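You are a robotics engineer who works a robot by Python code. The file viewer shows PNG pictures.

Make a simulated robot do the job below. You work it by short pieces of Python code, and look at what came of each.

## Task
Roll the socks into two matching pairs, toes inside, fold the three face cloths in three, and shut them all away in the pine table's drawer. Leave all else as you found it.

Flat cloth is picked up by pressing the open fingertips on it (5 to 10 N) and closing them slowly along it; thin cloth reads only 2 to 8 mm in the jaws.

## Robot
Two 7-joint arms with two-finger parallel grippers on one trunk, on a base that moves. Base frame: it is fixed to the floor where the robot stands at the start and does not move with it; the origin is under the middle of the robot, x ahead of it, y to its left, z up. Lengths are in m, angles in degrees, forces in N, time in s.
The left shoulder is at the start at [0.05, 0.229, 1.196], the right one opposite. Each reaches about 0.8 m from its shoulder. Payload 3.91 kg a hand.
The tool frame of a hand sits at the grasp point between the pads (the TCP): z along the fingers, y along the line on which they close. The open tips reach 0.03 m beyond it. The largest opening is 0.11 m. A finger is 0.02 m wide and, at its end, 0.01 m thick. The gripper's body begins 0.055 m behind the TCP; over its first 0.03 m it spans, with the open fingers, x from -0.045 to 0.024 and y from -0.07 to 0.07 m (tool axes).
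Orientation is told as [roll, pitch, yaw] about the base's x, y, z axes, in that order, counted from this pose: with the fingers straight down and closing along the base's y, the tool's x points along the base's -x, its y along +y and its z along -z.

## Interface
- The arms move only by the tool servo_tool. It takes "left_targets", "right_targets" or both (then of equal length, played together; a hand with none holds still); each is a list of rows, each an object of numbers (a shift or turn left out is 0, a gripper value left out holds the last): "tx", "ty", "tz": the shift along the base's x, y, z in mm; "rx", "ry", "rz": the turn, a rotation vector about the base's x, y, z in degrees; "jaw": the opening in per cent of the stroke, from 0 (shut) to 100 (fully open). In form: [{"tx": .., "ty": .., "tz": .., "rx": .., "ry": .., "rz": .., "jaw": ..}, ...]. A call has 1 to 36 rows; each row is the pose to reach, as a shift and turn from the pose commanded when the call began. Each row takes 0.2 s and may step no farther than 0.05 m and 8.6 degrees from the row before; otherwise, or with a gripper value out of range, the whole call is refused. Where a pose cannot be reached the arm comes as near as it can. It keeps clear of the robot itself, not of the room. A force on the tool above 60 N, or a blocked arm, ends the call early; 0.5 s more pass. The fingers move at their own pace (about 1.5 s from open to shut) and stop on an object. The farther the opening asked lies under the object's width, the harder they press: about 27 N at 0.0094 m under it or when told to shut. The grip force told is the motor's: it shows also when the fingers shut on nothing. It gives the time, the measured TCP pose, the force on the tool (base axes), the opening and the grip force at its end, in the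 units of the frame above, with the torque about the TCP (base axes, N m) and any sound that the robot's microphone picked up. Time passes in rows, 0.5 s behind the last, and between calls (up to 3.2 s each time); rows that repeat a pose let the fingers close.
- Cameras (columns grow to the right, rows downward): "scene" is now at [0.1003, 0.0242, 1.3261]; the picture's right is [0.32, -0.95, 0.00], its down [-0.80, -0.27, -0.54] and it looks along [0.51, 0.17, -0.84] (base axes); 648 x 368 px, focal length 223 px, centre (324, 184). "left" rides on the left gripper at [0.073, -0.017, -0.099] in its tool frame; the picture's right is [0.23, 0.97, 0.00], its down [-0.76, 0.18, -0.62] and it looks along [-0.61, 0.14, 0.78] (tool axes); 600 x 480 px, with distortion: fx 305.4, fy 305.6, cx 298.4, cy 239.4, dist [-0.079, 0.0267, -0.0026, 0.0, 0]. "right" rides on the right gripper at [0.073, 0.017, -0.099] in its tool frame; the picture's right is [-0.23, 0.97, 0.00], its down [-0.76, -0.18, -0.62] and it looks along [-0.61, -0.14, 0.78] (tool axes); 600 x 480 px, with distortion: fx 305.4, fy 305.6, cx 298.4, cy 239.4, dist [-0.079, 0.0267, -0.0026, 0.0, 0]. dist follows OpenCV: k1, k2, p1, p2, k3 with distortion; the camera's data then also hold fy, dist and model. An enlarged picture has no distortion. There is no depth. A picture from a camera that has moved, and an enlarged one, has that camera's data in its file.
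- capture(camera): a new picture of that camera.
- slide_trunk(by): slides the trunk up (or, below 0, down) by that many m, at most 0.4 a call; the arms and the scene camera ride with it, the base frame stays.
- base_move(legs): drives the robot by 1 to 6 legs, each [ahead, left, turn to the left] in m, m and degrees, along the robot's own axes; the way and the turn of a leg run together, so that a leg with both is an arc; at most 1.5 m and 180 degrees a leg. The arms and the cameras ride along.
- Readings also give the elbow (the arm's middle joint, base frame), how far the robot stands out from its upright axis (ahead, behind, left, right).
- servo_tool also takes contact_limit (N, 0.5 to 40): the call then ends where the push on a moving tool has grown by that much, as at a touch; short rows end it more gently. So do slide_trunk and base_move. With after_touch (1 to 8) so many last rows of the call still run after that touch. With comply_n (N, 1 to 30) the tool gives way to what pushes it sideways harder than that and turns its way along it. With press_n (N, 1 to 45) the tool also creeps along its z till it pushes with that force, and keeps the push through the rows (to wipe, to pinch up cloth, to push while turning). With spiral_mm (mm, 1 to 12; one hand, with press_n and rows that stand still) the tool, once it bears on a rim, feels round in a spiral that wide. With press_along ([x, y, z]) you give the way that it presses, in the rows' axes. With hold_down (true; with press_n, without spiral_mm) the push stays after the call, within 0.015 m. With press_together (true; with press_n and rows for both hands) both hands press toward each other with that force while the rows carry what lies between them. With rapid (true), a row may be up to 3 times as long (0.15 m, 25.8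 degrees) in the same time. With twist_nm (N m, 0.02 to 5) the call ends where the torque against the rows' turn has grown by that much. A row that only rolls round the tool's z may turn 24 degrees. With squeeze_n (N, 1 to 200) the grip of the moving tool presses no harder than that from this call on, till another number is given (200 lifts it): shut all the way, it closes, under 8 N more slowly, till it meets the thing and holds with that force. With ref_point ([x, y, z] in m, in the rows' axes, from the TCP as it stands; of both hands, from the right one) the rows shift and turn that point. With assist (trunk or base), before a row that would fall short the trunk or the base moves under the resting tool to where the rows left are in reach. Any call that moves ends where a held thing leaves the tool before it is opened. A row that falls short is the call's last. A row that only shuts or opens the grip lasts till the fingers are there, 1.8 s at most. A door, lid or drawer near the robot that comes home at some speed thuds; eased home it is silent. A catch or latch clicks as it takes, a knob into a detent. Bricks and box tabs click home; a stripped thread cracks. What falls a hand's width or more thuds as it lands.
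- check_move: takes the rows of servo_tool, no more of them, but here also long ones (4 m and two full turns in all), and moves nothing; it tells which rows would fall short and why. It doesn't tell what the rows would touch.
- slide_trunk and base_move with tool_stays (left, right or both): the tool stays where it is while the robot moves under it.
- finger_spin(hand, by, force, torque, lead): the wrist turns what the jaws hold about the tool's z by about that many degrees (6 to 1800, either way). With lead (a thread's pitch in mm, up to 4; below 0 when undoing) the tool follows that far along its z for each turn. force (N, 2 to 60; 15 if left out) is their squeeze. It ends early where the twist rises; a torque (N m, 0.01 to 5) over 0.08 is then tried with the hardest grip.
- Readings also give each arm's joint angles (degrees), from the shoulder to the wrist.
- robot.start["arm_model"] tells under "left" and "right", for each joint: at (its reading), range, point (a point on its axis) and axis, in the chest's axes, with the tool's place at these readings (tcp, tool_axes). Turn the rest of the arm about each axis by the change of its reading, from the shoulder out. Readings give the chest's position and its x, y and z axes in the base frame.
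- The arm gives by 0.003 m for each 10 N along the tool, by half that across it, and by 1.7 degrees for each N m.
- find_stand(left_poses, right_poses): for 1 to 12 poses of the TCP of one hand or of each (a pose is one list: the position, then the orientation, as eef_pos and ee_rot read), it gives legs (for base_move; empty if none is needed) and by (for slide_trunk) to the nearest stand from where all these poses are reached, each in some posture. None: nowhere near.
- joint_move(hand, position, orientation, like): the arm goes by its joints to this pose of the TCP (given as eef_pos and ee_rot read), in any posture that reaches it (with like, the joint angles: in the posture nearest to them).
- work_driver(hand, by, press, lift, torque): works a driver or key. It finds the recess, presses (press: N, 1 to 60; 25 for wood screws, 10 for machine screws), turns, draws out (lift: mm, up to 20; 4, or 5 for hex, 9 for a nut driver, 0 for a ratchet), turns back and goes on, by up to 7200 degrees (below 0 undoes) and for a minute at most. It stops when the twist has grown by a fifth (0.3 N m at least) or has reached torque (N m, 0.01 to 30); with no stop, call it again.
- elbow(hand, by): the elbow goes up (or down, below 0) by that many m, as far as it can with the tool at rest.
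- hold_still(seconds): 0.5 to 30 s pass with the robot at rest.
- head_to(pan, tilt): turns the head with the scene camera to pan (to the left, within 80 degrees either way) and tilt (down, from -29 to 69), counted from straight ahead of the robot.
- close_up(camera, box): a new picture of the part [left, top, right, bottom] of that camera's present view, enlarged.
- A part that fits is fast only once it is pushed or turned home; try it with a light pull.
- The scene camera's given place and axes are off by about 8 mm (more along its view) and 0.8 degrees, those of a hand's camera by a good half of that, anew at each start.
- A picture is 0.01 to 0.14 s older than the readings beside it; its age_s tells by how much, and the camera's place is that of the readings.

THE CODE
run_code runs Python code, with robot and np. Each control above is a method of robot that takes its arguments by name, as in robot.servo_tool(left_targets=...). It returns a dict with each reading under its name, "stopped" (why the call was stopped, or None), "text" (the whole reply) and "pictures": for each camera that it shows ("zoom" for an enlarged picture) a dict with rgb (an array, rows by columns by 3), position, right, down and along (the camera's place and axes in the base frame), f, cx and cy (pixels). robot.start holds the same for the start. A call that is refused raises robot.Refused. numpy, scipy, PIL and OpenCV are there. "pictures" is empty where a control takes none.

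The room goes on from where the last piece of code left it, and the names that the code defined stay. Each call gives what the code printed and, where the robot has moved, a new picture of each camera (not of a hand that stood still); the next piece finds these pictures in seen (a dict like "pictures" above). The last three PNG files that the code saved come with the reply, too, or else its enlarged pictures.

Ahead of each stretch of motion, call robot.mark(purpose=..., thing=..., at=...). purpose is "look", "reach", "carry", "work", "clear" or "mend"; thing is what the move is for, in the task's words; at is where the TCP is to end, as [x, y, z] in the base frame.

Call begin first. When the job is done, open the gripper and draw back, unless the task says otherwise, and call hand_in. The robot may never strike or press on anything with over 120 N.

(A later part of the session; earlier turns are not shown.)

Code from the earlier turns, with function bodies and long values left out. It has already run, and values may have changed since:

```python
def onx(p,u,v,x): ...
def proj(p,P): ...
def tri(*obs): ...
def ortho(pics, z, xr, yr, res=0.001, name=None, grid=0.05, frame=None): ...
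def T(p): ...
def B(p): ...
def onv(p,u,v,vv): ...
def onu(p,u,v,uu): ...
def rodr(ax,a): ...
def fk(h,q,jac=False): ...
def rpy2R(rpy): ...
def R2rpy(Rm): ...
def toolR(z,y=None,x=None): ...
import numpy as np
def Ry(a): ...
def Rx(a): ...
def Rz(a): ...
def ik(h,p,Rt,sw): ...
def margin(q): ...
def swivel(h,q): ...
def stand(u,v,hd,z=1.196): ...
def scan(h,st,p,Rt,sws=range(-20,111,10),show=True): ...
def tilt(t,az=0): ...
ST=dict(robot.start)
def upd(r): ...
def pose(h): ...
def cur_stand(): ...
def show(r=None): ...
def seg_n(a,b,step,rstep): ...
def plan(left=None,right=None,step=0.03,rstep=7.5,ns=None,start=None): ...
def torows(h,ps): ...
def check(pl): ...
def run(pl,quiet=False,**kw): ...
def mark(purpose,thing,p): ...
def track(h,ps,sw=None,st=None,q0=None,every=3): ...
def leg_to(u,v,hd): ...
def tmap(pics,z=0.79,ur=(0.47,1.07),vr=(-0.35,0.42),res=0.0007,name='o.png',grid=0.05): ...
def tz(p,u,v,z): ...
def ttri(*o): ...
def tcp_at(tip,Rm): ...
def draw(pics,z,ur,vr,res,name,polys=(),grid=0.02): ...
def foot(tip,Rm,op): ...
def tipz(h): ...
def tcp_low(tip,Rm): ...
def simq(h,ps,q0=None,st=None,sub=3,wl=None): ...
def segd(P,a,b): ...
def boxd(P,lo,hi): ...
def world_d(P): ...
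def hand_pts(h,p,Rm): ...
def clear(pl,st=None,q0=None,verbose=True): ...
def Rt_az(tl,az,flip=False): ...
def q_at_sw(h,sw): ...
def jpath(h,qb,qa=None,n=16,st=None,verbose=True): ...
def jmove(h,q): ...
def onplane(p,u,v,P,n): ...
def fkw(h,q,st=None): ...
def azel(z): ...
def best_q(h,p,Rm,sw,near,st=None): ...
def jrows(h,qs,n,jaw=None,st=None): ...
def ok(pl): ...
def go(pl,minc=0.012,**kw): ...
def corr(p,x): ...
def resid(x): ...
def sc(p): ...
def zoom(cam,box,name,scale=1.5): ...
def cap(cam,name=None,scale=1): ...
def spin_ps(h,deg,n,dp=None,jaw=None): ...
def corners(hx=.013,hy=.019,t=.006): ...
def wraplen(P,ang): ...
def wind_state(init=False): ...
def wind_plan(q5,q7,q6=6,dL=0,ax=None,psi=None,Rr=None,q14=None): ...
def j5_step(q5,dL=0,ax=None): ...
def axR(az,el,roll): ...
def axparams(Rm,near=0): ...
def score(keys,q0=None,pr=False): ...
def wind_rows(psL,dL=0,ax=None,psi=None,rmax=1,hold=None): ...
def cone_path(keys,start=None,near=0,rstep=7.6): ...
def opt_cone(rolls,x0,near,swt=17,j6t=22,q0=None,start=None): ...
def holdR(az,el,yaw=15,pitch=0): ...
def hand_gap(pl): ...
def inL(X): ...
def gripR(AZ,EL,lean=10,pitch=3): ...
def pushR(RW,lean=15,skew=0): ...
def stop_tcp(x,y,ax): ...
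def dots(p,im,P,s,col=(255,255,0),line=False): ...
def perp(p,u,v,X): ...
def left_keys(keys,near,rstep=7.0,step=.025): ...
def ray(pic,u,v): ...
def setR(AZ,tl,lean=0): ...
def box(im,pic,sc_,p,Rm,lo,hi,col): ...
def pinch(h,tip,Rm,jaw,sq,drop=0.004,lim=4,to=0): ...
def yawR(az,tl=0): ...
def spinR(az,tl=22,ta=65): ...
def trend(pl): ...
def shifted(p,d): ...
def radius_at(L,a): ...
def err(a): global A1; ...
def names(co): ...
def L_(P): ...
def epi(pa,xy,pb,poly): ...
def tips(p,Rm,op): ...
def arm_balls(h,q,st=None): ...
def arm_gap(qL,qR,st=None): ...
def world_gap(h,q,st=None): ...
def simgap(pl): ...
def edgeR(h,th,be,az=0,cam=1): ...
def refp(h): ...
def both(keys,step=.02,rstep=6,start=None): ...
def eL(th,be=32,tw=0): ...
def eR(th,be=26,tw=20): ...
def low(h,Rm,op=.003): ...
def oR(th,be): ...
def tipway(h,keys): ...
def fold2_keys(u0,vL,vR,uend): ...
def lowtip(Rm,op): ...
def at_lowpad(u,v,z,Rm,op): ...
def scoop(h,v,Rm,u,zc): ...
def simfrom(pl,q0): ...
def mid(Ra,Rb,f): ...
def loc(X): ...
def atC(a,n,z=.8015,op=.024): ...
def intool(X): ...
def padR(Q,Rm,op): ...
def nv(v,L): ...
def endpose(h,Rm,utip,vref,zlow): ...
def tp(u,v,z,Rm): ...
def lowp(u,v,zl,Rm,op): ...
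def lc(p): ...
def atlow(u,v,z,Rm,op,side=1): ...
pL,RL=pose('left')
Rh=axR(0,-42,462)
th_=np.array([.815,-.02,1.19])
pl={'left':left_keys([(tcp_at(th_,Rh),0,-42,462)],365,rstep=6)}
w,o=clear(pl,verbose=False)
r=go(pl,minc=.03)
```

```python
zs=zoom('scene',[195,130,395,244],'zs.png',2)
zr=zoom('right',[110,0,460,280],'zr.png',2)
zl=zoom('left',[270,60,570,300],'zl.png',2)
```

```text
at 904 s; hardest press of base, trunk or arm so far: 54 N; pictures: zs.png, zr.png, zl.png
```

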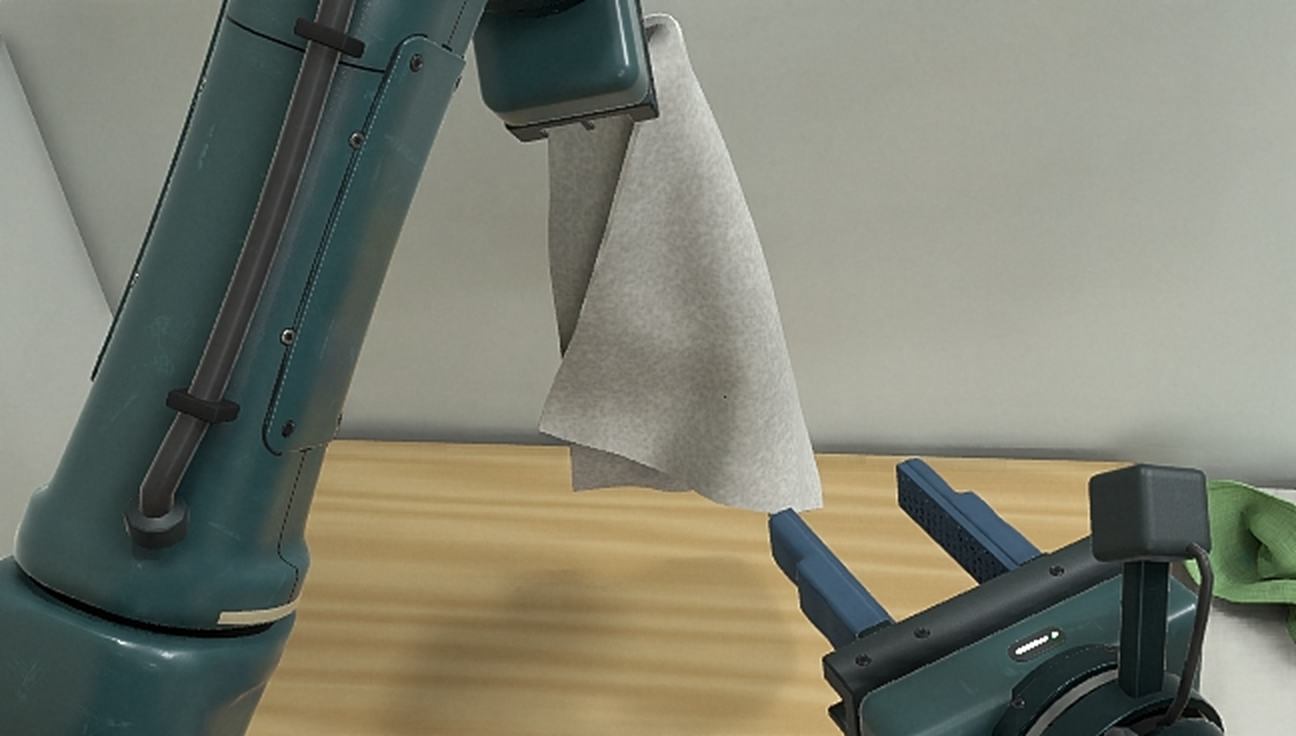

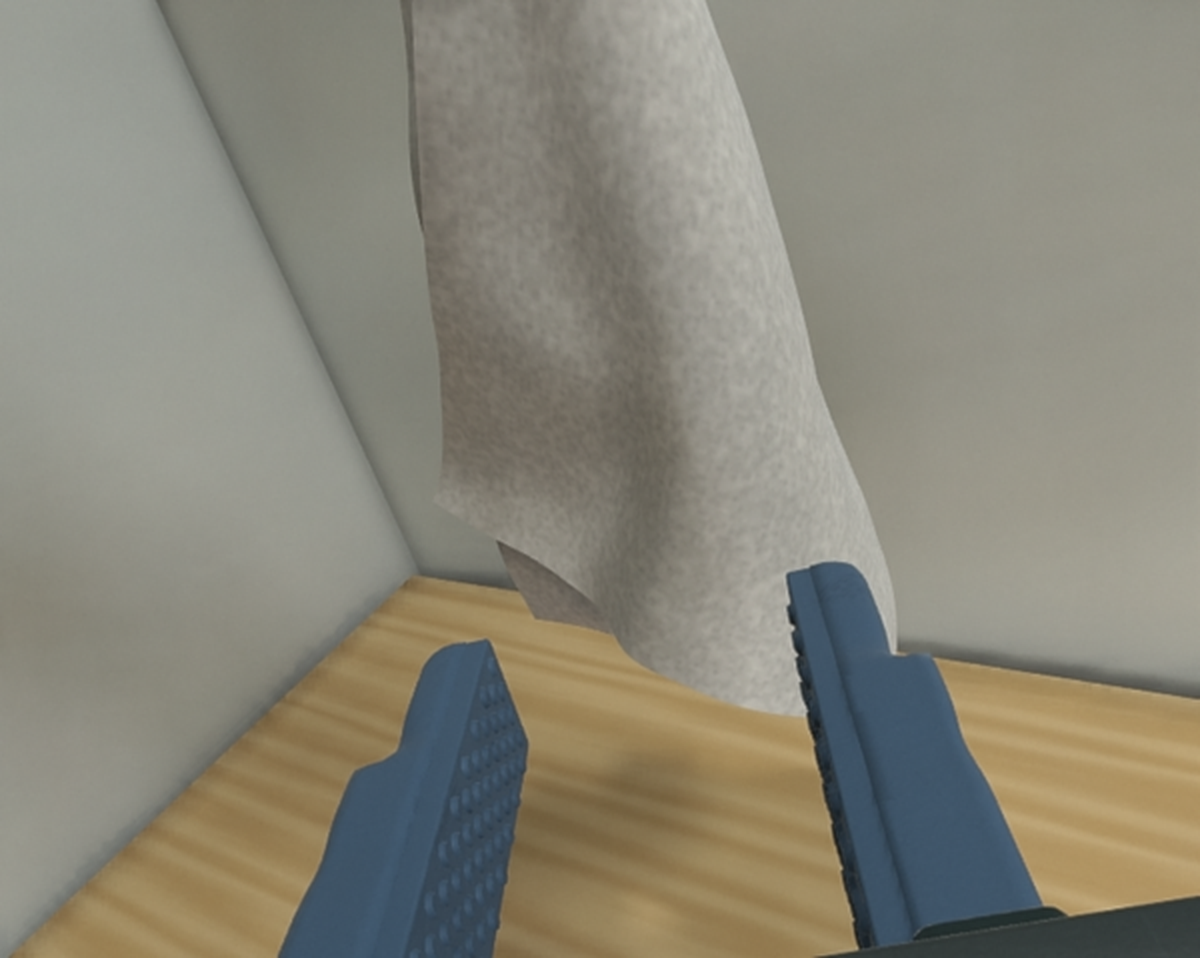

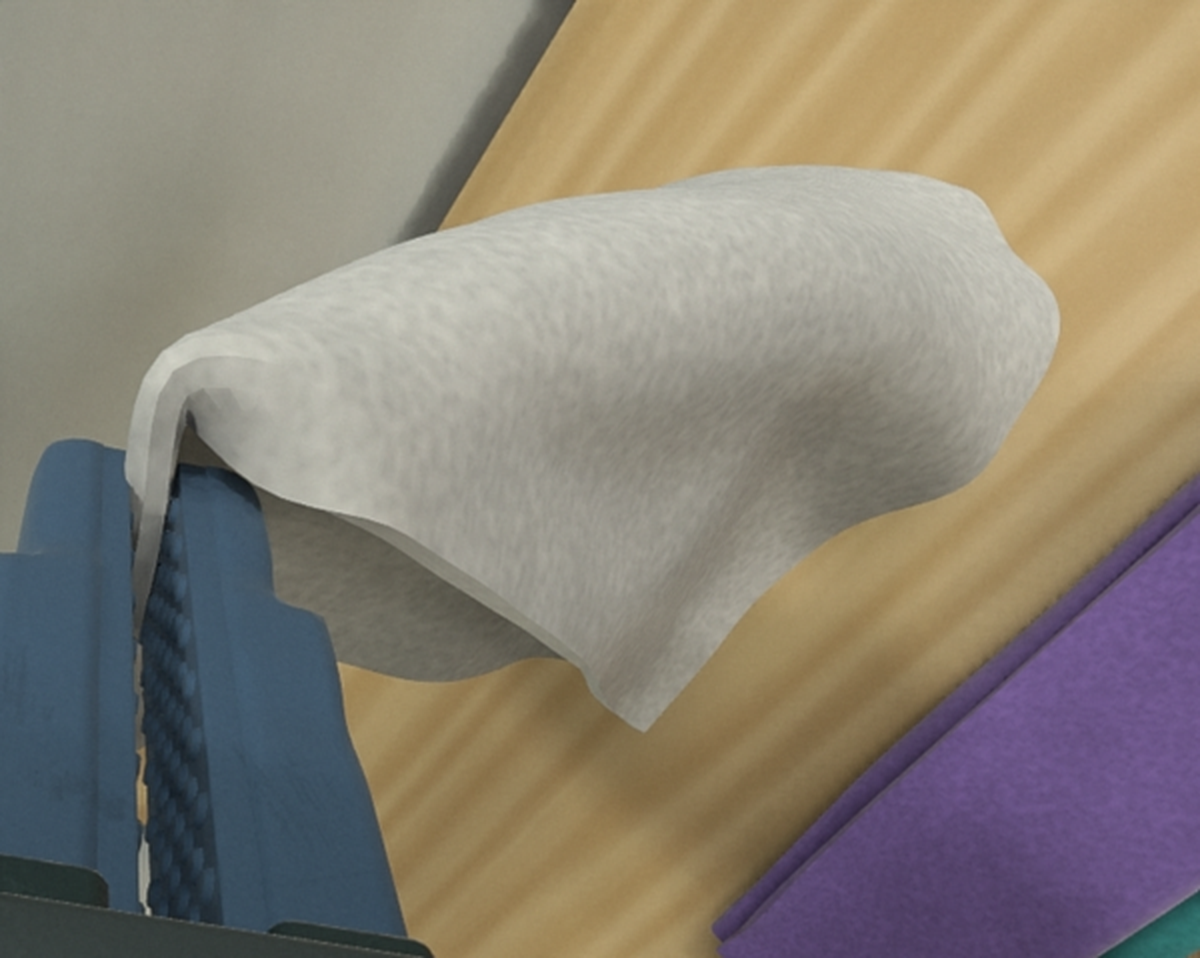

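```python
zc=lc(zl); pL,RL=pose('left'); tipL=pL+.03*RL[:,2]; print('tip',tipL)
print('G4 sl',ttri((zs,540/2,430/2),(zc,645/2,730/2)),'rl',ttri((zr,433/2,500/2),(zc,645/2,730/2)))
er=np.array([(433,500),(442,470),(441,380),(432,300),(424,230),(412,100),(410,0)])/2
for xy in [(590,685),(570,657),(480,605),(400,540),(330,510)]: print('edge',epi(zc,np.array(xy)/2,zr,er))
br=np.array([(433,500),(500,542),(560,570),(600,610),(625,655),(700,690),(800,715),(895,650)])/2
for xy in [(700,665),(760,600),(860,522),(970,485),(1058,330),(975,195)]: print('bottom',epi(zc,np.array(xy)/2,zr,br))
print('back corner',ttri((zs,574/2,491/2),(zr,535/2,618/2)))
print('back edge',[epi(zc,np.array(xy)/2,zs,np.array([(548,140),(548,250),(562,355),(574,491)])/2) for xy in [(340,662),(440,682),(530,660)]])
```

```text
tip [ 0.815  -0.0204  1.1904]
G4 sl (array([0.7751, 0.0232, 1.0159]), np.float64(0.005)) rl (array([0.7706, 0.012 , 1.0376]), np.float64(0.0027))
edge (array([ 0.7734, -0.022 ,  1.1257]), np.float64(0.0))
edge (array([ 0.7752, -0.0287,  1.1415]), np.float64(0.0003))
edge (array([ 0.788 , -0.0222,  1.1399]), np.float64(0.0041))
edge (array([ 0.8011, -0.0177,  1.1396]), np.float64(0.0093))
edge (array([ 0.8122, -0.0114,  1.1388]), np.float64(0.0121))
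bottom (array([ 0.7758, -0.0034,  1.0192]), np.float64(0.0))
bottom (array([ 0.7776, -0.0198,  1.0071]), np.float64(0.0001))
bottom (array([ 0.7766, -0.0414,  0.9816]), np.float64(0.0001))
bottom (array([ 0.7651, -0.061 ,  0.9895]), np.float64(0.0))
bottom (array([ 0.7754, -0.0929,  0.9828]), np.float64(0.0001))
bottom (array([ 0.8064, -0.1042,  0.9787]), np.float64(0.0021))
back corner (array([0.7905, 0.0198, 0.9732]), np.float64(0.0057))
back edge [(array([0.8221, 0.0249, 1.0877]), np.float64(0.0002)), (array([0.8077, 0.0218, 1.0671]), np.float64(0.0001)), (array([0.8061, 0.0226, 1.0192]), np.float64(0.0))]
at 904 s; hardest press of base, trunk or arm so far: 54 N; pictures: none, as the robot has not moved
```

```python
for tp_,az,el,ro in (((.83,-.03,1.18),5,-40,503),((.83,0,1.18),8,-38,505),((.84,-.03,1.17),2,-35,512),((.83,.02,1.18),10,-40,505),((.82,-.02,1.18),-5,-38,522)):
    Rh=axR(az,el,ro); pl={'left':left_keys([(tcp_at(tp_,Rh),az,el,ro)],462,rstep=6)}
    w,o=clear(pl); print('    sw',round(swivel('left',o['left'][-1][0])),'y',Rh[:,1].round(2),round(np.degrees(np.arctan2(Rh[1,1],Rh[0,1]))))
print(RL[:,1].round(2),np.degrees(np.arctan2(RL[1,1],RL[0,1])))
```

```text
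left clear (0.212, 'upper', 'wall', 0) margin 2 err 0.000 end q [ 52 -21 -19  82 -15 -90 160] E [0.46 0.03 1.12]
    sw 2 y [-0.32 -0.83 -0.46] -111
  left clear (0.212, 'upper', 'wall', 0) margin 3 err 0.000 end q [ 50 -20 -16  85 -19 -88 160] E [0.45 0.03 1.11]
    sw 0 y [-0.24 -0.86 -0.45] -105
  left clear (0.212, 'upper', 'wall', 0) margin 2 err 0.001 end q [ 48 -21 -17  84 -16 -82 165] E [0.44 0.03 1.1 ]
    sw 0 y [-0.24 -0.89 -0.38] -105
  left clear (0.212, 'upper', 'wall', 0) margin 4 err 0.001 end q [ 51 -19 -14  84 -18 -91 160] E [0.45 0.04 1.11]
    sw -1 y [-0.22 -0.87 -0.44] -104
  left clear (0.212, 'upper', 'wall', 0) margin 2 err 0.000 end q [ 48 -21 -13  89 -10 -88 164] E [0.44 0.03 1.1 ]
    sw -4 y [-0.27 -0.93 -0.24] -106
[-0.66 -0.21 -0.72] -162.10767997865014
at 904 s; hardest press of base, trunk or arm so far: 54 N; pictures: none, as the robot has not moved
```

```python
tp_=(.83,-.005,1.18); Rh=axR(7,-38,505)
pl={'left':left_keys([(tcp_at(tp_,Rh),7,-38,505)],462,rstep=4.5)}
simgap(pl)
r=go(pl,minc=.03)
```

```text
left clear (0.212, 'upper', 'wall', 0) margin 2 err 0.000 end q [ 50 -21 -16  85 -18 -88 160] E [0.45 0.03 1.11]
  arm gap 0.088 at 10
  left clear (0.212, 'upper', 'wall', 0) margin 2 err 0.000 end q [ 50 -21 -16  85 -18 -88 160] E [0.45 0.03 1.11]
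11 rows; every row is in reach
left p [ 0.8072 -0.0077  1.1981] z [ 0.78  0.1  -0.61] x [ 0.57 -0.52  0.64] open 0.0046 grip 16.3 F [-0.  -1.9 -0.1] q [ 51 -18 -19  85 -15 -89 162] E [0.453 0.045 1.107] sw 4
right p [ 0.6596 -0.1295  1.0763] z [ 0.84  0.52 -0.14] x [0.12 0.08 0.99] open 0.0426 grip 0.1 F [-2.2  2.  -1.5] q [  74   45 -112  128  -30  -67  -74] E [ 0.535 -0.51   1.206] sw 96
t 907.6 chest [ 0.1909 -0.1305  1.2776] hd [0.2177, -0.0772, 25.6] out [0.66, 0.3, 0.3, 0.5]
  > left joints allow a turn about the tool's z of: [360.0, -10.0]
  > hardest press of base, trunk or arm so far: 54 N
  > stops so far: 1
at 908 s; hardest press of base, trunk or arm so far: 54 N; pictures: scene, left
```

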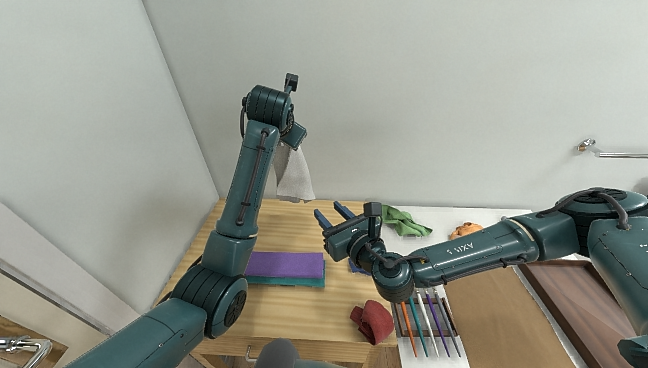

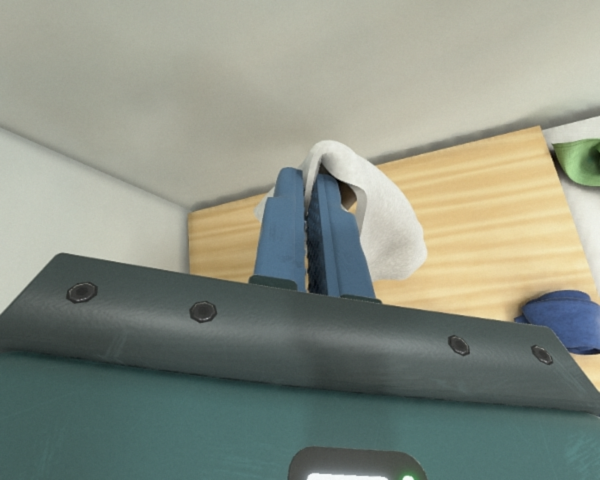

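```python
zs=zoom('scene',[205,140,385,242],'zs.png',2)
zr=zoom('right',[130,0,460,264],'zr.png',2)
zl=zoom('left',[250,100,550,340],'zl.png',2)
```

```text
at 910 s; hardest press of base, trunk or arm so far: 54 N; pictures: zs.png, zr.png, zl.png
```

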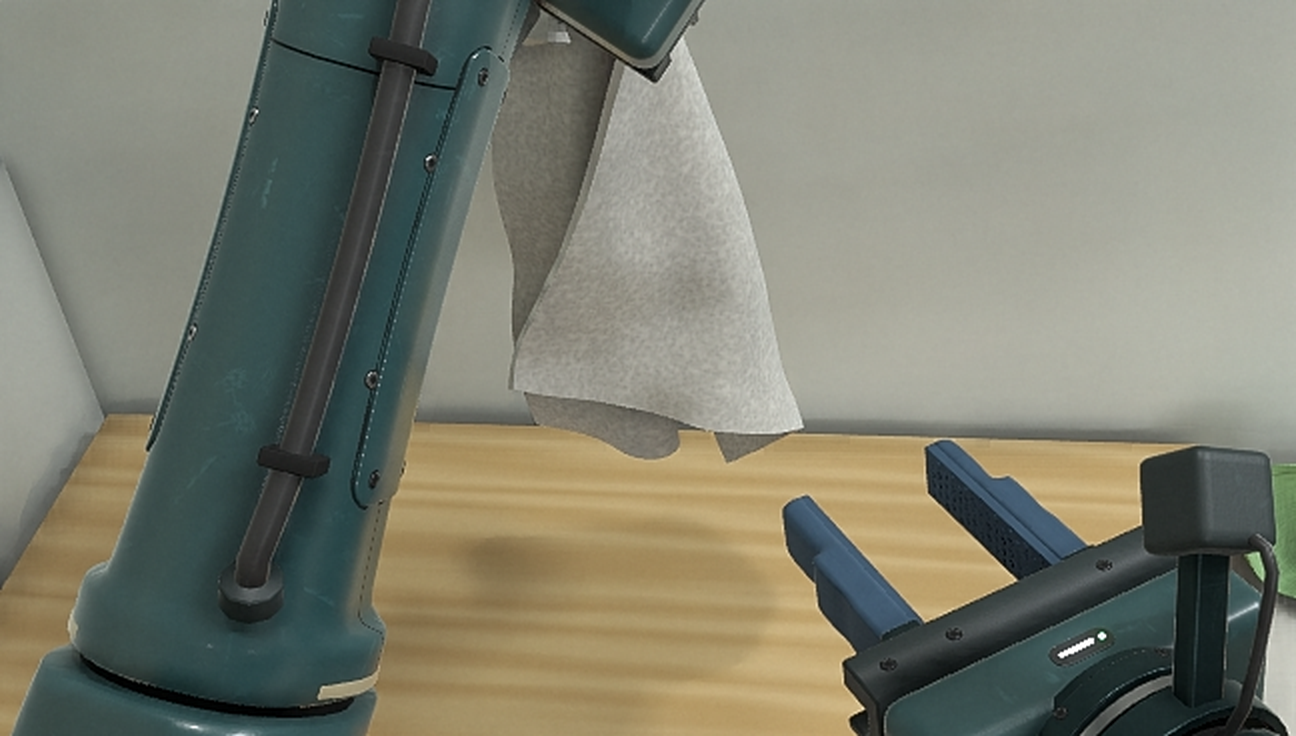

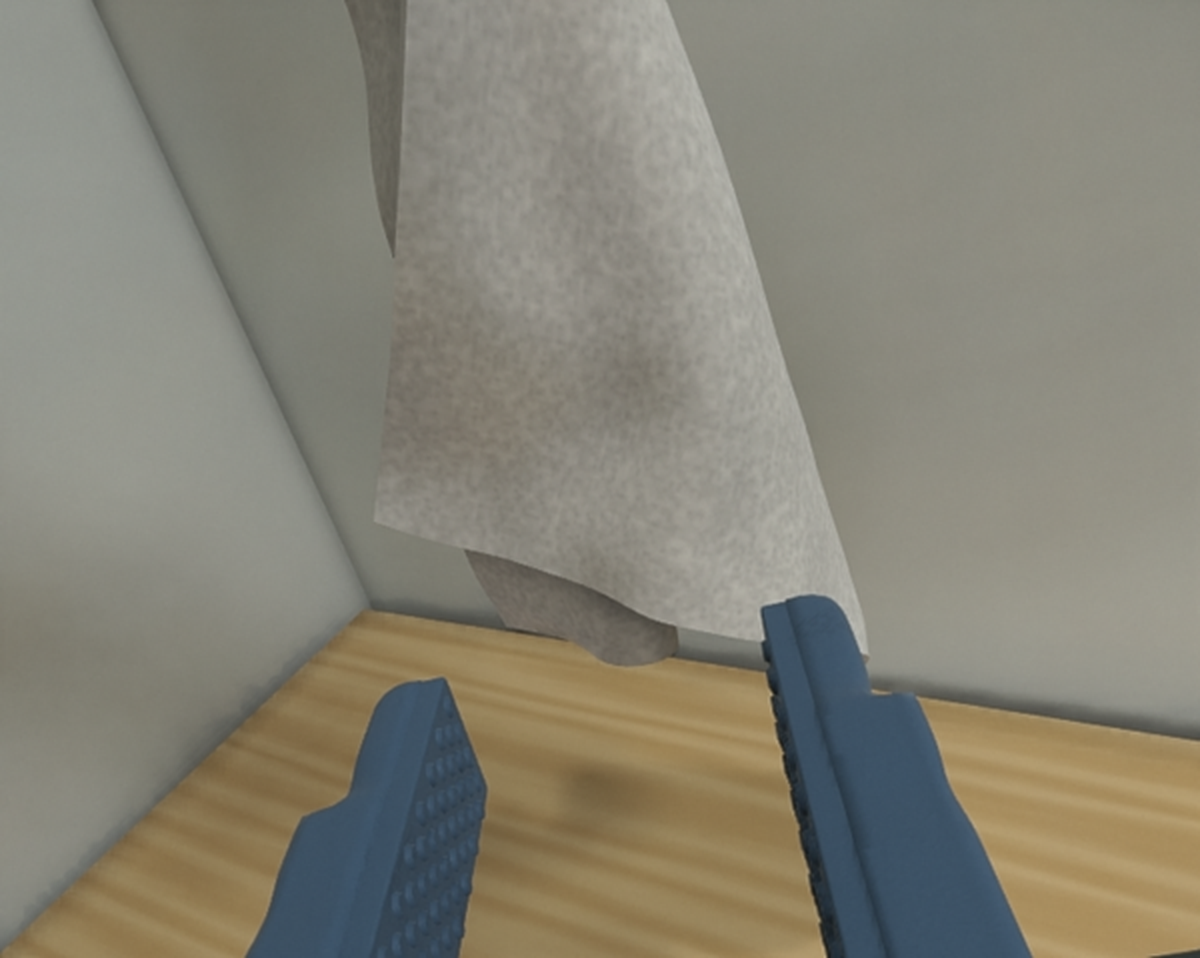

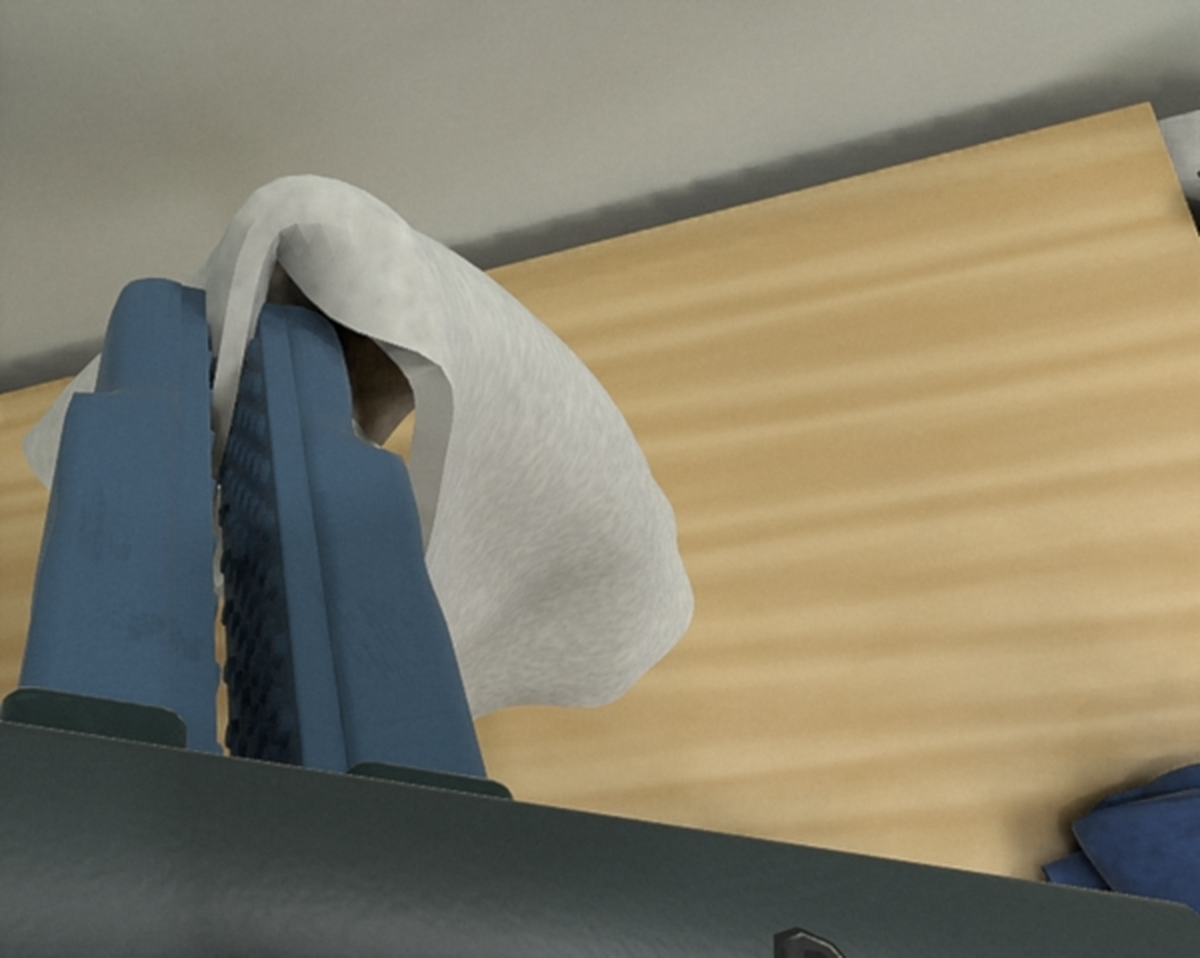

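```python
zc=lc(zl); pL,RL=pose('left'); tipL=pL+.03*RL[:,2]; print('tip',tipL)
print('G4',ttri((zs,510/2,388/2),(zr,374/2,520/2)))
print('right fold',ttri((zs,803/2,427/2),(zr,867/2,655/2)))
print('G2',ttri((zs,535/2,424/2),(zr,505/2,628/2)),ttri((zs,535/2,424/2),(zc,22/2,447/2)),ttri((zr,505/2,628/2),(zc,22/2,447/2)))
es=np.array([(510,388),(518,345),(550,275),(578,200),(600,120),(615,60)])/2
for xy in [(385,400),(395,260),(403,100),(407,0)]: print('edge',epi(zr,np.array(xy)/2,zs,es))
br=np.array([(374,520),(465,548),(580,582),(670,622),(760,640),(867,655)])/2
for xy in [(480,715),(600,708),(693,605),(675,515)]: print('bottom',epi(zc,np.array(xy)/2,zr,br))
for xy in [(425,550),(430,450),(420,375)]: print('edge L',epi(zc,np.array(xy)/2,zs,es))
print('lobe',ttri((zs,650/2,459/2),(zr,630/2,666/2)))
```

```text
tip [ 0.8307 -0.0048  1.1797]
G4 (array([0.7804, 0.034 , 1.0282]), np.float64(0.0036))
right fold (array([ 0.8568, -0.0767,  0.9421]), np.float64(0.0037))
G2 (array([0.8255, 0.0418, 0.9622]), np.float64(0.0003)) (array([0.9262, 0.1075, 0.8935]), np.float64(0.041)) (array([0.9556, 0.1726, 0.8486]), np.float64(0.0008))
edge (array([0.7919, 0.0212, 1.0609]), np.float64(0.0002))
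edge (array([0.7985, 0.0075, 1.0918]), np.float64(0.0001))
edge (array([ 0.8068, -0.0028,  1.1205]), np.float64(0.0))
edge (array([ 0.8117, -0.0078,  1.1361]), np.float64(0.0001))
bottom (array([ 0.7957, -0.0194,  1.0091]), np.float64(0.0002))
bottom (array([ 0.794 , -0.049 ,  1.0007]), np.float64(0.0001))
bottom (array([ 0.8191, -0.0787,  0.9778]), np.float64(0.0001))
bottom (array([ 0.8493, -0.082 ,  0.9532]), np.float64(0.0003))
edge L (array([ 0.8086, -0.0198,  1.1585]), np.float64(0.005))
edge L (array([ 0.824 , -0.0195,  1.1503]), np.float64(0.0078))
edge L (array([ 0.8379, -0.0181,  1.1429]), np.float64(0.0094))
lobe (array([ 0.8192, -0.0107,  0.9546]), np.float64(0.0037))
at 910 s; hardest press of base, trunk or arm so far: 54 N; pictures: none, as the robot has not moved
```

```python
st=cur_stand(); res=[]
qLn=np.array(ST['left_joint angles']); qRn=np.array(ST['right_joint angles'])
for a in (20,30,40):
  for tp_ in ((.80,-.04,1.21),(.80,0,1.21),(.76,-.02,1.21),(.84,-.02,1.20),(.80,.04,1.21),(.84,.03,1.2)):
    Rh=axR(a,-40,452); L=[x for x in scan('left',st,tcp_at(tp_,Rh),Rh,sws=(10,20,30,40,50,60),show=False) if x[1][5]<0]
    if not L: continue
    G=np.array(tp_)+Rz(np.radians(a))@np.array([-.043,.037,-.165]); tang=np.radians(100+a)
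    n=np.array([-np.sin(tang)*.96,np.cos(tang)*.96,.28])
    for azr,elr in ((0,0),(-10,0),(-10,12),(0,15),(-20,10)):
        Rr=axR(azr,elr,180); tipR=G+np.array([.022,-.012,.03])
        Rr_=[x for x in scan('right',st,tcp_at(tipR,Rr),Rr,sws=(40,60,80,100),show=False) if x[1][5]<0]
        best=None
        for l in L:
            for r_ in Rr_:
                m=min(margin(l[1]),margin(r_[1])); g=arm_gap(l[1],r_[1]); sc_=min(m,15)/15+min(g,.07)/.07
                if best is None or sc_>best[0]: best=(sc_,m,g,l[0],r_[0],np.round(l[1]).astype(int),np.round(r_[1]).astype(int))
        if best and best[1]>5 and best[2]>.035: res.append((round(np.degrees(np.arcsin(-Rr[:,2]@n))),a,tp_,azr,elr)+best[1:])
res.sort(key=lambda x:x[0])
for x in res[:30]: print(x[:5],'m%.0f g%.3f'%x[5:7],x[7:])
```

```text
(16, 40, (0.84, -0.02, 1.2), -20, 10) m9 g0.086 (50, 40, array([  79,  -14,  -53,   53,    4, -102,  162]), array([ 44, -12, -66,  53, -65, -88, -85]))
(24, 40, (0.84, -0.02, 1.2), -10, 12) m9 g0.089 (50, 40, array([  79,  -14,  -53,   53,    4, -102,  162]), array([ 40,  -5, -66,  64, -68, -79, -85]))
(24, 40, (0.84, 0.03, 1.2), -10, 12) m10 g0.072 (40, 60, array([  74,  -10,  -45,   61,   -4, -103,  154]), array([ 52, -13, -84,  49, -51, -87, -76]))
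(25, 30, (0.8, -0.04, 1.21), -20, 10) m8 g0.074 (60, 40, array([  80,   -5,  -61,   73,   17, -107,  164]), array([ 41,  -8, -69,  67, -65, -94, -91]))
(25, 30, (0.8, 0, 1.21), -20, 10) m8 g0.071 (60, 60, array([  79,    1,  -61,   79,   19, -107,  162]), array([  53,  -14,  -85,   55,  -46, -102,  -82]))
(25, 30, (0.84, -0.02, 1.2), -20, 10) m11 g0.073 (40, 60, array([  73,  -12,  -46,   64,   -1, -100,  150]), array([ 53, -12, -83,  49, -46, -95, -79]))
(29, 40, (0.84, -0.02, 1.2), -10, 0) m9 g0.061 (50, 100, array([  79,  -14,  -53,   53,    4, -102,  162]), array([  76,   -3, -113,   72,   -4,  -99,  -65]))
(29, 40, (0.84, 0.03, 1.2), -10, 0) m12 g0.061 (50, 60, array([  77,   -6,  -53,   61,    6, -103,  159]), array([ 55, -10, -82,  59, -37, -88, -84]))
(32, 40, (0.84, -0.02, 1.2), 0, 15) m9 g0.090 (50, 40, array([  79,  -14,  -53,   53,    4, -102,  162]), array([ 37,   1, -64,  71, -73, -69, -82]))
(32, 40, (0.84, 0.03, 1.2), 0, 15) m12 g0.090 (50, 40, array([  77,   -6,  -53,   61,    6, -103,  159]), array([ 41,  -8, -67,  59, -74, -71, -79]))
(33, 30, (0.8, -0.04, 1.21), -10, 12) m8 g0.082 (60, 40, array([  80,   -5,  -61,   73,   17, -107,  164]), array([ 37,  -1, -69,  76, -68, -85, -91]))
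(33, 30, (0.8, 0, 1.21), -10, 12) m8 g0.080 (60, 40, array([  79,    1,  -61,   79,   19, -107,  162]), array([ 40,  -8, -70,  66, -67, -86, -88]))
(33, 30, (0.84, -0.02, 1.2), -10, 12) m14 g0.082 (50, 40, array([ 77,  -9, -53,  64,   8, -99, 156]), array([ 41,  -7, -66,  61, -68, -80, -84]))
(33, 30, (0.8, 0.04, 1.21), -10, 12) m8 g0.078 (60, 60, array([  78,    7,  -60,   83,   20, -106,  160]), array([ 52, -15, -86,  54, -49, -93, -80]))
(33, 30, (0.84, 0.03, 1.2), -10, 12) m7 g0.070 (40, 60, array([  71,   -5,  -44,   70,    1, -100,  147]), array([ 53, -16, -84,  44, -50, -86, -75]))
(34, 20, (0.8, -0.04, 1.21), -20, 10) m13 g0.078 (60, 40, array([  79,    0,  -61,   81,   21, -102,  158]), array([ 42, -10, -69,  64, -65, -94, -90]))
(34, 20, (0.8, 0, 1.21), -20, 10) m7 g0.077 (60, 60, array([  78,    6,  -60,   85,   23, -101,  156]), array([  53,  -16,  -85,   50,  -45, -100,  -81]))
(34, 20, (0.76, -0.02, 1.21), -20, 10) m6 g0.066 (60, 40, array([  76,    5,  -60,   94,   22, -109,  160]), array([  40,  -12,  -73,   66,  -65, -100,  -92]))
(34, 20, (0.84, -0.02, 1.2), -20, 10) m8 g0.073 (40, 60, array([ 70,  -7, -45,  72,   4, -96, 143]), array([ 54, -15, -82,  44, -46, -94, -77]))
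(38, 30, (0.8, -0.04, 1.21), -10, 0) m8 g0.052 (60, 80, array([  80,   -5,  -61,   73,   17, -107,  164]), array([  65,    3,  -98,   83,  -21, -104,  -78]))
(38, 30, (0.8, 0, 1.21), -10, 0) m8 g0.052 (60, 100, array([  79,    1,  -61,   79,   19, -107,  162]), array([  77,   -8, -114,   74,    0, -105,  -65]))
(38, 30, (0.84, -0.02, 1.2), -10, 0) m14 g0.052 (50, 100, array([ 77,  -9, -53,  64,   8, -99, 156]), array([  76,   -5, -113,   70,   -3,  -98,  -65]))
(38, 30, (0.8, 0.04, 1.21), -10, 0) m9 g0.052 (60, 60, array([  78,    7,  -60,   83,   20, -106,  160]), array([ 55, -13, -84,  63, -36, -95, -86]))
(38, 30, (0.84, 0.03, 1.2), -10, 0) m11 g0.052 (60, 80, array([ 80,   2, -61,  70,  19, -98, 159]), array([ 65, -12, -98,  55, -19, -92, -75]))
(38, 40, (0.84, -0.02, 1.2), 0, 0) m9 g0.052 (50, 100, array([  79,  -14,  -53,   53,    4, -102,  162]), array([  76,    5, -113,   82,  -10,  -92,  -65]))
(38, 40, (0.84, 0.03, 1.2), 0, 0) m12 g0.052 (50, 100, array([  77,   -6,  -53,   61,    6, -103,  159]), array([  76,   -5, -113,   70,   -7,  -90,  -65]))
(40, 30, (0.8, -0.04, 1.21), 0, 15) m8 g0.083 (60, 40, array([  80,   -5,  -61,   73,   17, -107,  164]), array([ 34,   5, -67,  82, -72, -74, -88]))
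(40, 30, (0.8, 0, 1.21), 0, 15) m8 g0.083 (60, 40, array([  79,    1,  -61,   79,   19, -107,  162]), array([ 37,  -1, -69,  74, -72, -75, -86]))
(40, 30, (0.84, -0.02, 1.2), 0, 15) m14 g0.083 (50, 40, array([ 77,  -9, -53,  64,   8, -99, 156]), array([ 38,   0, -65,  69, -74, -69, -81]))
(40, 30, (0.8, 0.04, 1.21), 0, 15) m9 g0.083 (60, 40, array([  78,    7,  -60,   83,   20, -106,  160]), array([ 40,  -9, -71,  64, -72, -76, -83]))
at 910 s; hardest press of base, trunk or arm so far: 54 N; pictures: none, as the robot has not moved
```

```python
tp_=np.array([.84,-.01,1.2]); Rh=axR(38,-40,450)
plL=left_keys([(tcp_at((.835,0,1.19),axR(12,-39,470)),12,-39,470),(tcp_at(tp_,Rh),38,-40,450)],505,rstep=5)
w,o=clear({'left':plL})
for x in o['left'][::2]: print(np.round(x[0]).astype(int),round(swivel('left',x[0])),round(x[3],4))
_=check({'left':plL})
G=tp_+Rz(np.radians(38))@np.array([-.043,.037,-.165]); print(G)
Rr=axR(-8,8,180); pre=tcp_at(G+[-.045,-.01,.02],Rr)
p2=plan(right=[(pre,Rr,50),(tcp_at(G+[.022,-.012,.03],Rr),Rr,50)]); w,o2=clear(p2); print([round(arm_gap(o['left'][-1][0],x[0]),3) for x in o2['right']],swivel('right',o2['right'][-1][0]))
```

```text
left clear (0.191, 'body', 'back', 16) margin 3 err 0.000 end q [  70  -20  -32   57  -20 -100  145] E [0.49 0.04 1.19]
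[ 52 -17 -20  84 -15 -89 159] 5 0.0
[ 53 -16 -22  83 -13 -90 154] 8 0.0
[ 55 -14 -24  82 -12 -91 148] 11 0.0
[ 56 -13 -26  81 -10 -92 142] 14 0.0
[ 58 -13 -28  79 -11 -94 140] 17 0.0
[ 61 -15 -29  75 -14 -95 141] 19 0.0
[ 63 -16 -31  70 -17 -97 143] 21 0.0
[ 66 -18 -32  64 -19 -99 144] 22 0.0
[  70  -20  -32   57  -20 -100  145] 24 0.0
17 rows; every row is in reach
[ 0.7833 -0.0073  1.035 ]
  right clear (0.169, 'fore', 'table', 5) margin 9 err 0.001 end q [ 62  -2 -99  66 -30 -95 -73] E [ 0.54 -0.27  1.13]
[np.float64(0.079), np.float64(0.065), np.float64(0.051), np.float64(0.04), np.float64(0.037), np.float64(0.037), np.float64(0.047), np.float64(0.054), np.float64(0.065)] 80.72415517870805
at 911 s; hardest press of base, trunk or arm so far: 54 N; pictures: scene
```

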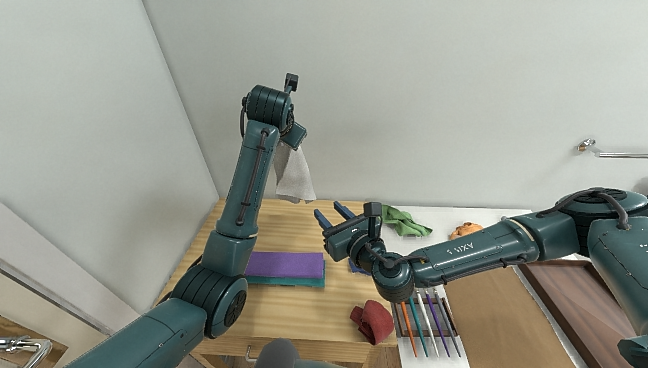

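```python
Rr=axR(0,7,180)
plR=plan(right=[((.675,-.045,1.025),Rr,50)],ns=[len(plL)])['right']
pl={'left':plL,'right':plR}; simgap(pl)
mark('reach','grey face cloth',tcp_at(G+[.022,-.012,.03],Rr))
r=go(pl,minc=.03)
```

```text
left clear (0.191, 'body', 'back', 16) margin 3 err 0.000 end q [  70  -20  -32   57  -20 -100  145] E [0.49 0.04 1.19]
  right clear (0.146, 'fore', 'table', 16) margin 11 err 0.000 end q [  56    8 -106   90  -38 -104  -74] E [ 0.53 -0.33  1.1 ]
  arm gap 0.061 at 15
  left clear (0.191, 'body', 'back', 16) margin 3 err 0.000 end q [  70  -20  -32   57  -20 -100  145] E [0.49 0.04 1.19]
  right clear (0.146, 'fore', 'table', 16) margin 11 err 0.000 end q [  56    8 -106   90  -38 -104  -74] E [ 0.53 -0.33  1.1 ]
17 rows; every row is in reach
left p [ 0.8213 -0.0239  1.2193] z [ 0.6   0.47 -0.65] x [ 0.62 -0.78  0.  ] open 0.0045 grip 16.5 F [-0.3 -1.2  0.7] q [  70  -21  -32   57  -21 -100  146] E [0.491 0.033 1.195] sw 23
right p [ 0.6748 -0.0458  1.0247] z [ 0.99 -0.    0.13] x [-0.13 -0.01  0.99] open 0.0546 grip 0.0 F [-2.3  1.  -1.6] q [  56    8 -106   90  -39 -104  -74] E [ 0.533 -0.325  1.099] sw 77
t 914.6 chest [ 0.1909 -0.1305  1.2781] hd [0.2177, -0.0772, 25.6] out [0.67, 0.3, 0.3, 0.31]
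  > left joints allow a turn about the tool's z of: [350.0, -30.0]
  > right joints allow a turn about the tool's z of: [260.0, -140.0]
  > hardest press of base, trunk or arm so far: 54 N
  > stops so far: 1
at 915 s; hardest press of base, trunk or arm so far: 54 N; pictures: scene, right, left
```

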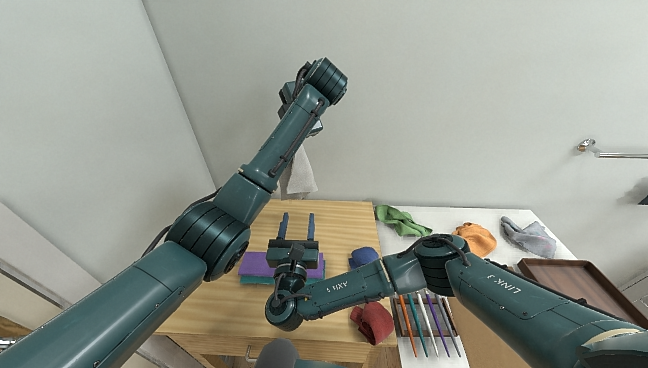

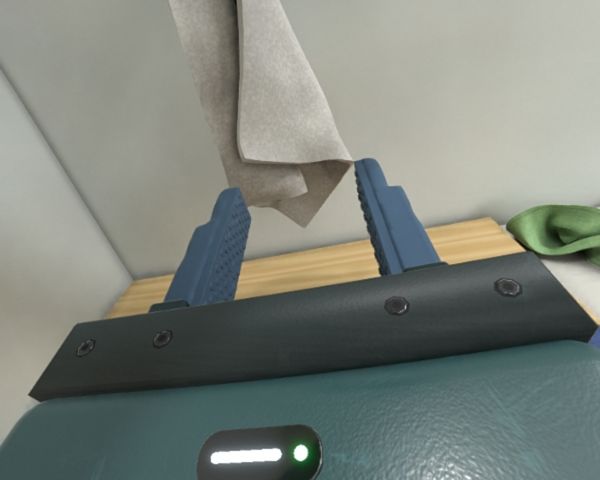

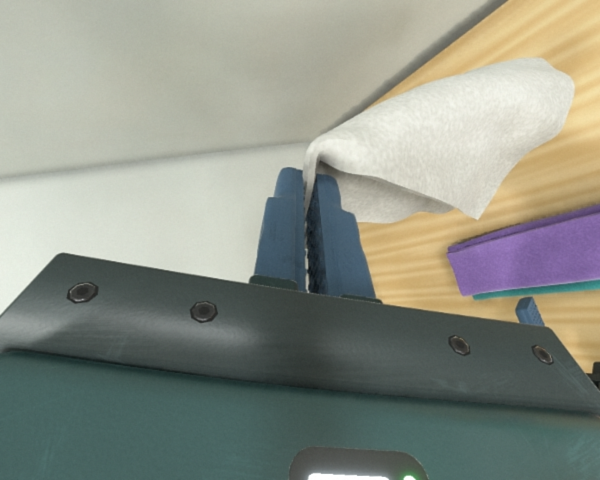

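```python
zs=zoom('scene',[205,130,385,232],'zs.png',2)
zr=zoom('right',[90,0,460,296],'zr.png',2)
zl=zoom('left',[270,60,570,300],'zl.png',2)
```

```text
at 915 s; hardest press of base, trunk or arm so far: 54 N; pictures: zs.png, zr.png, zl.png
```

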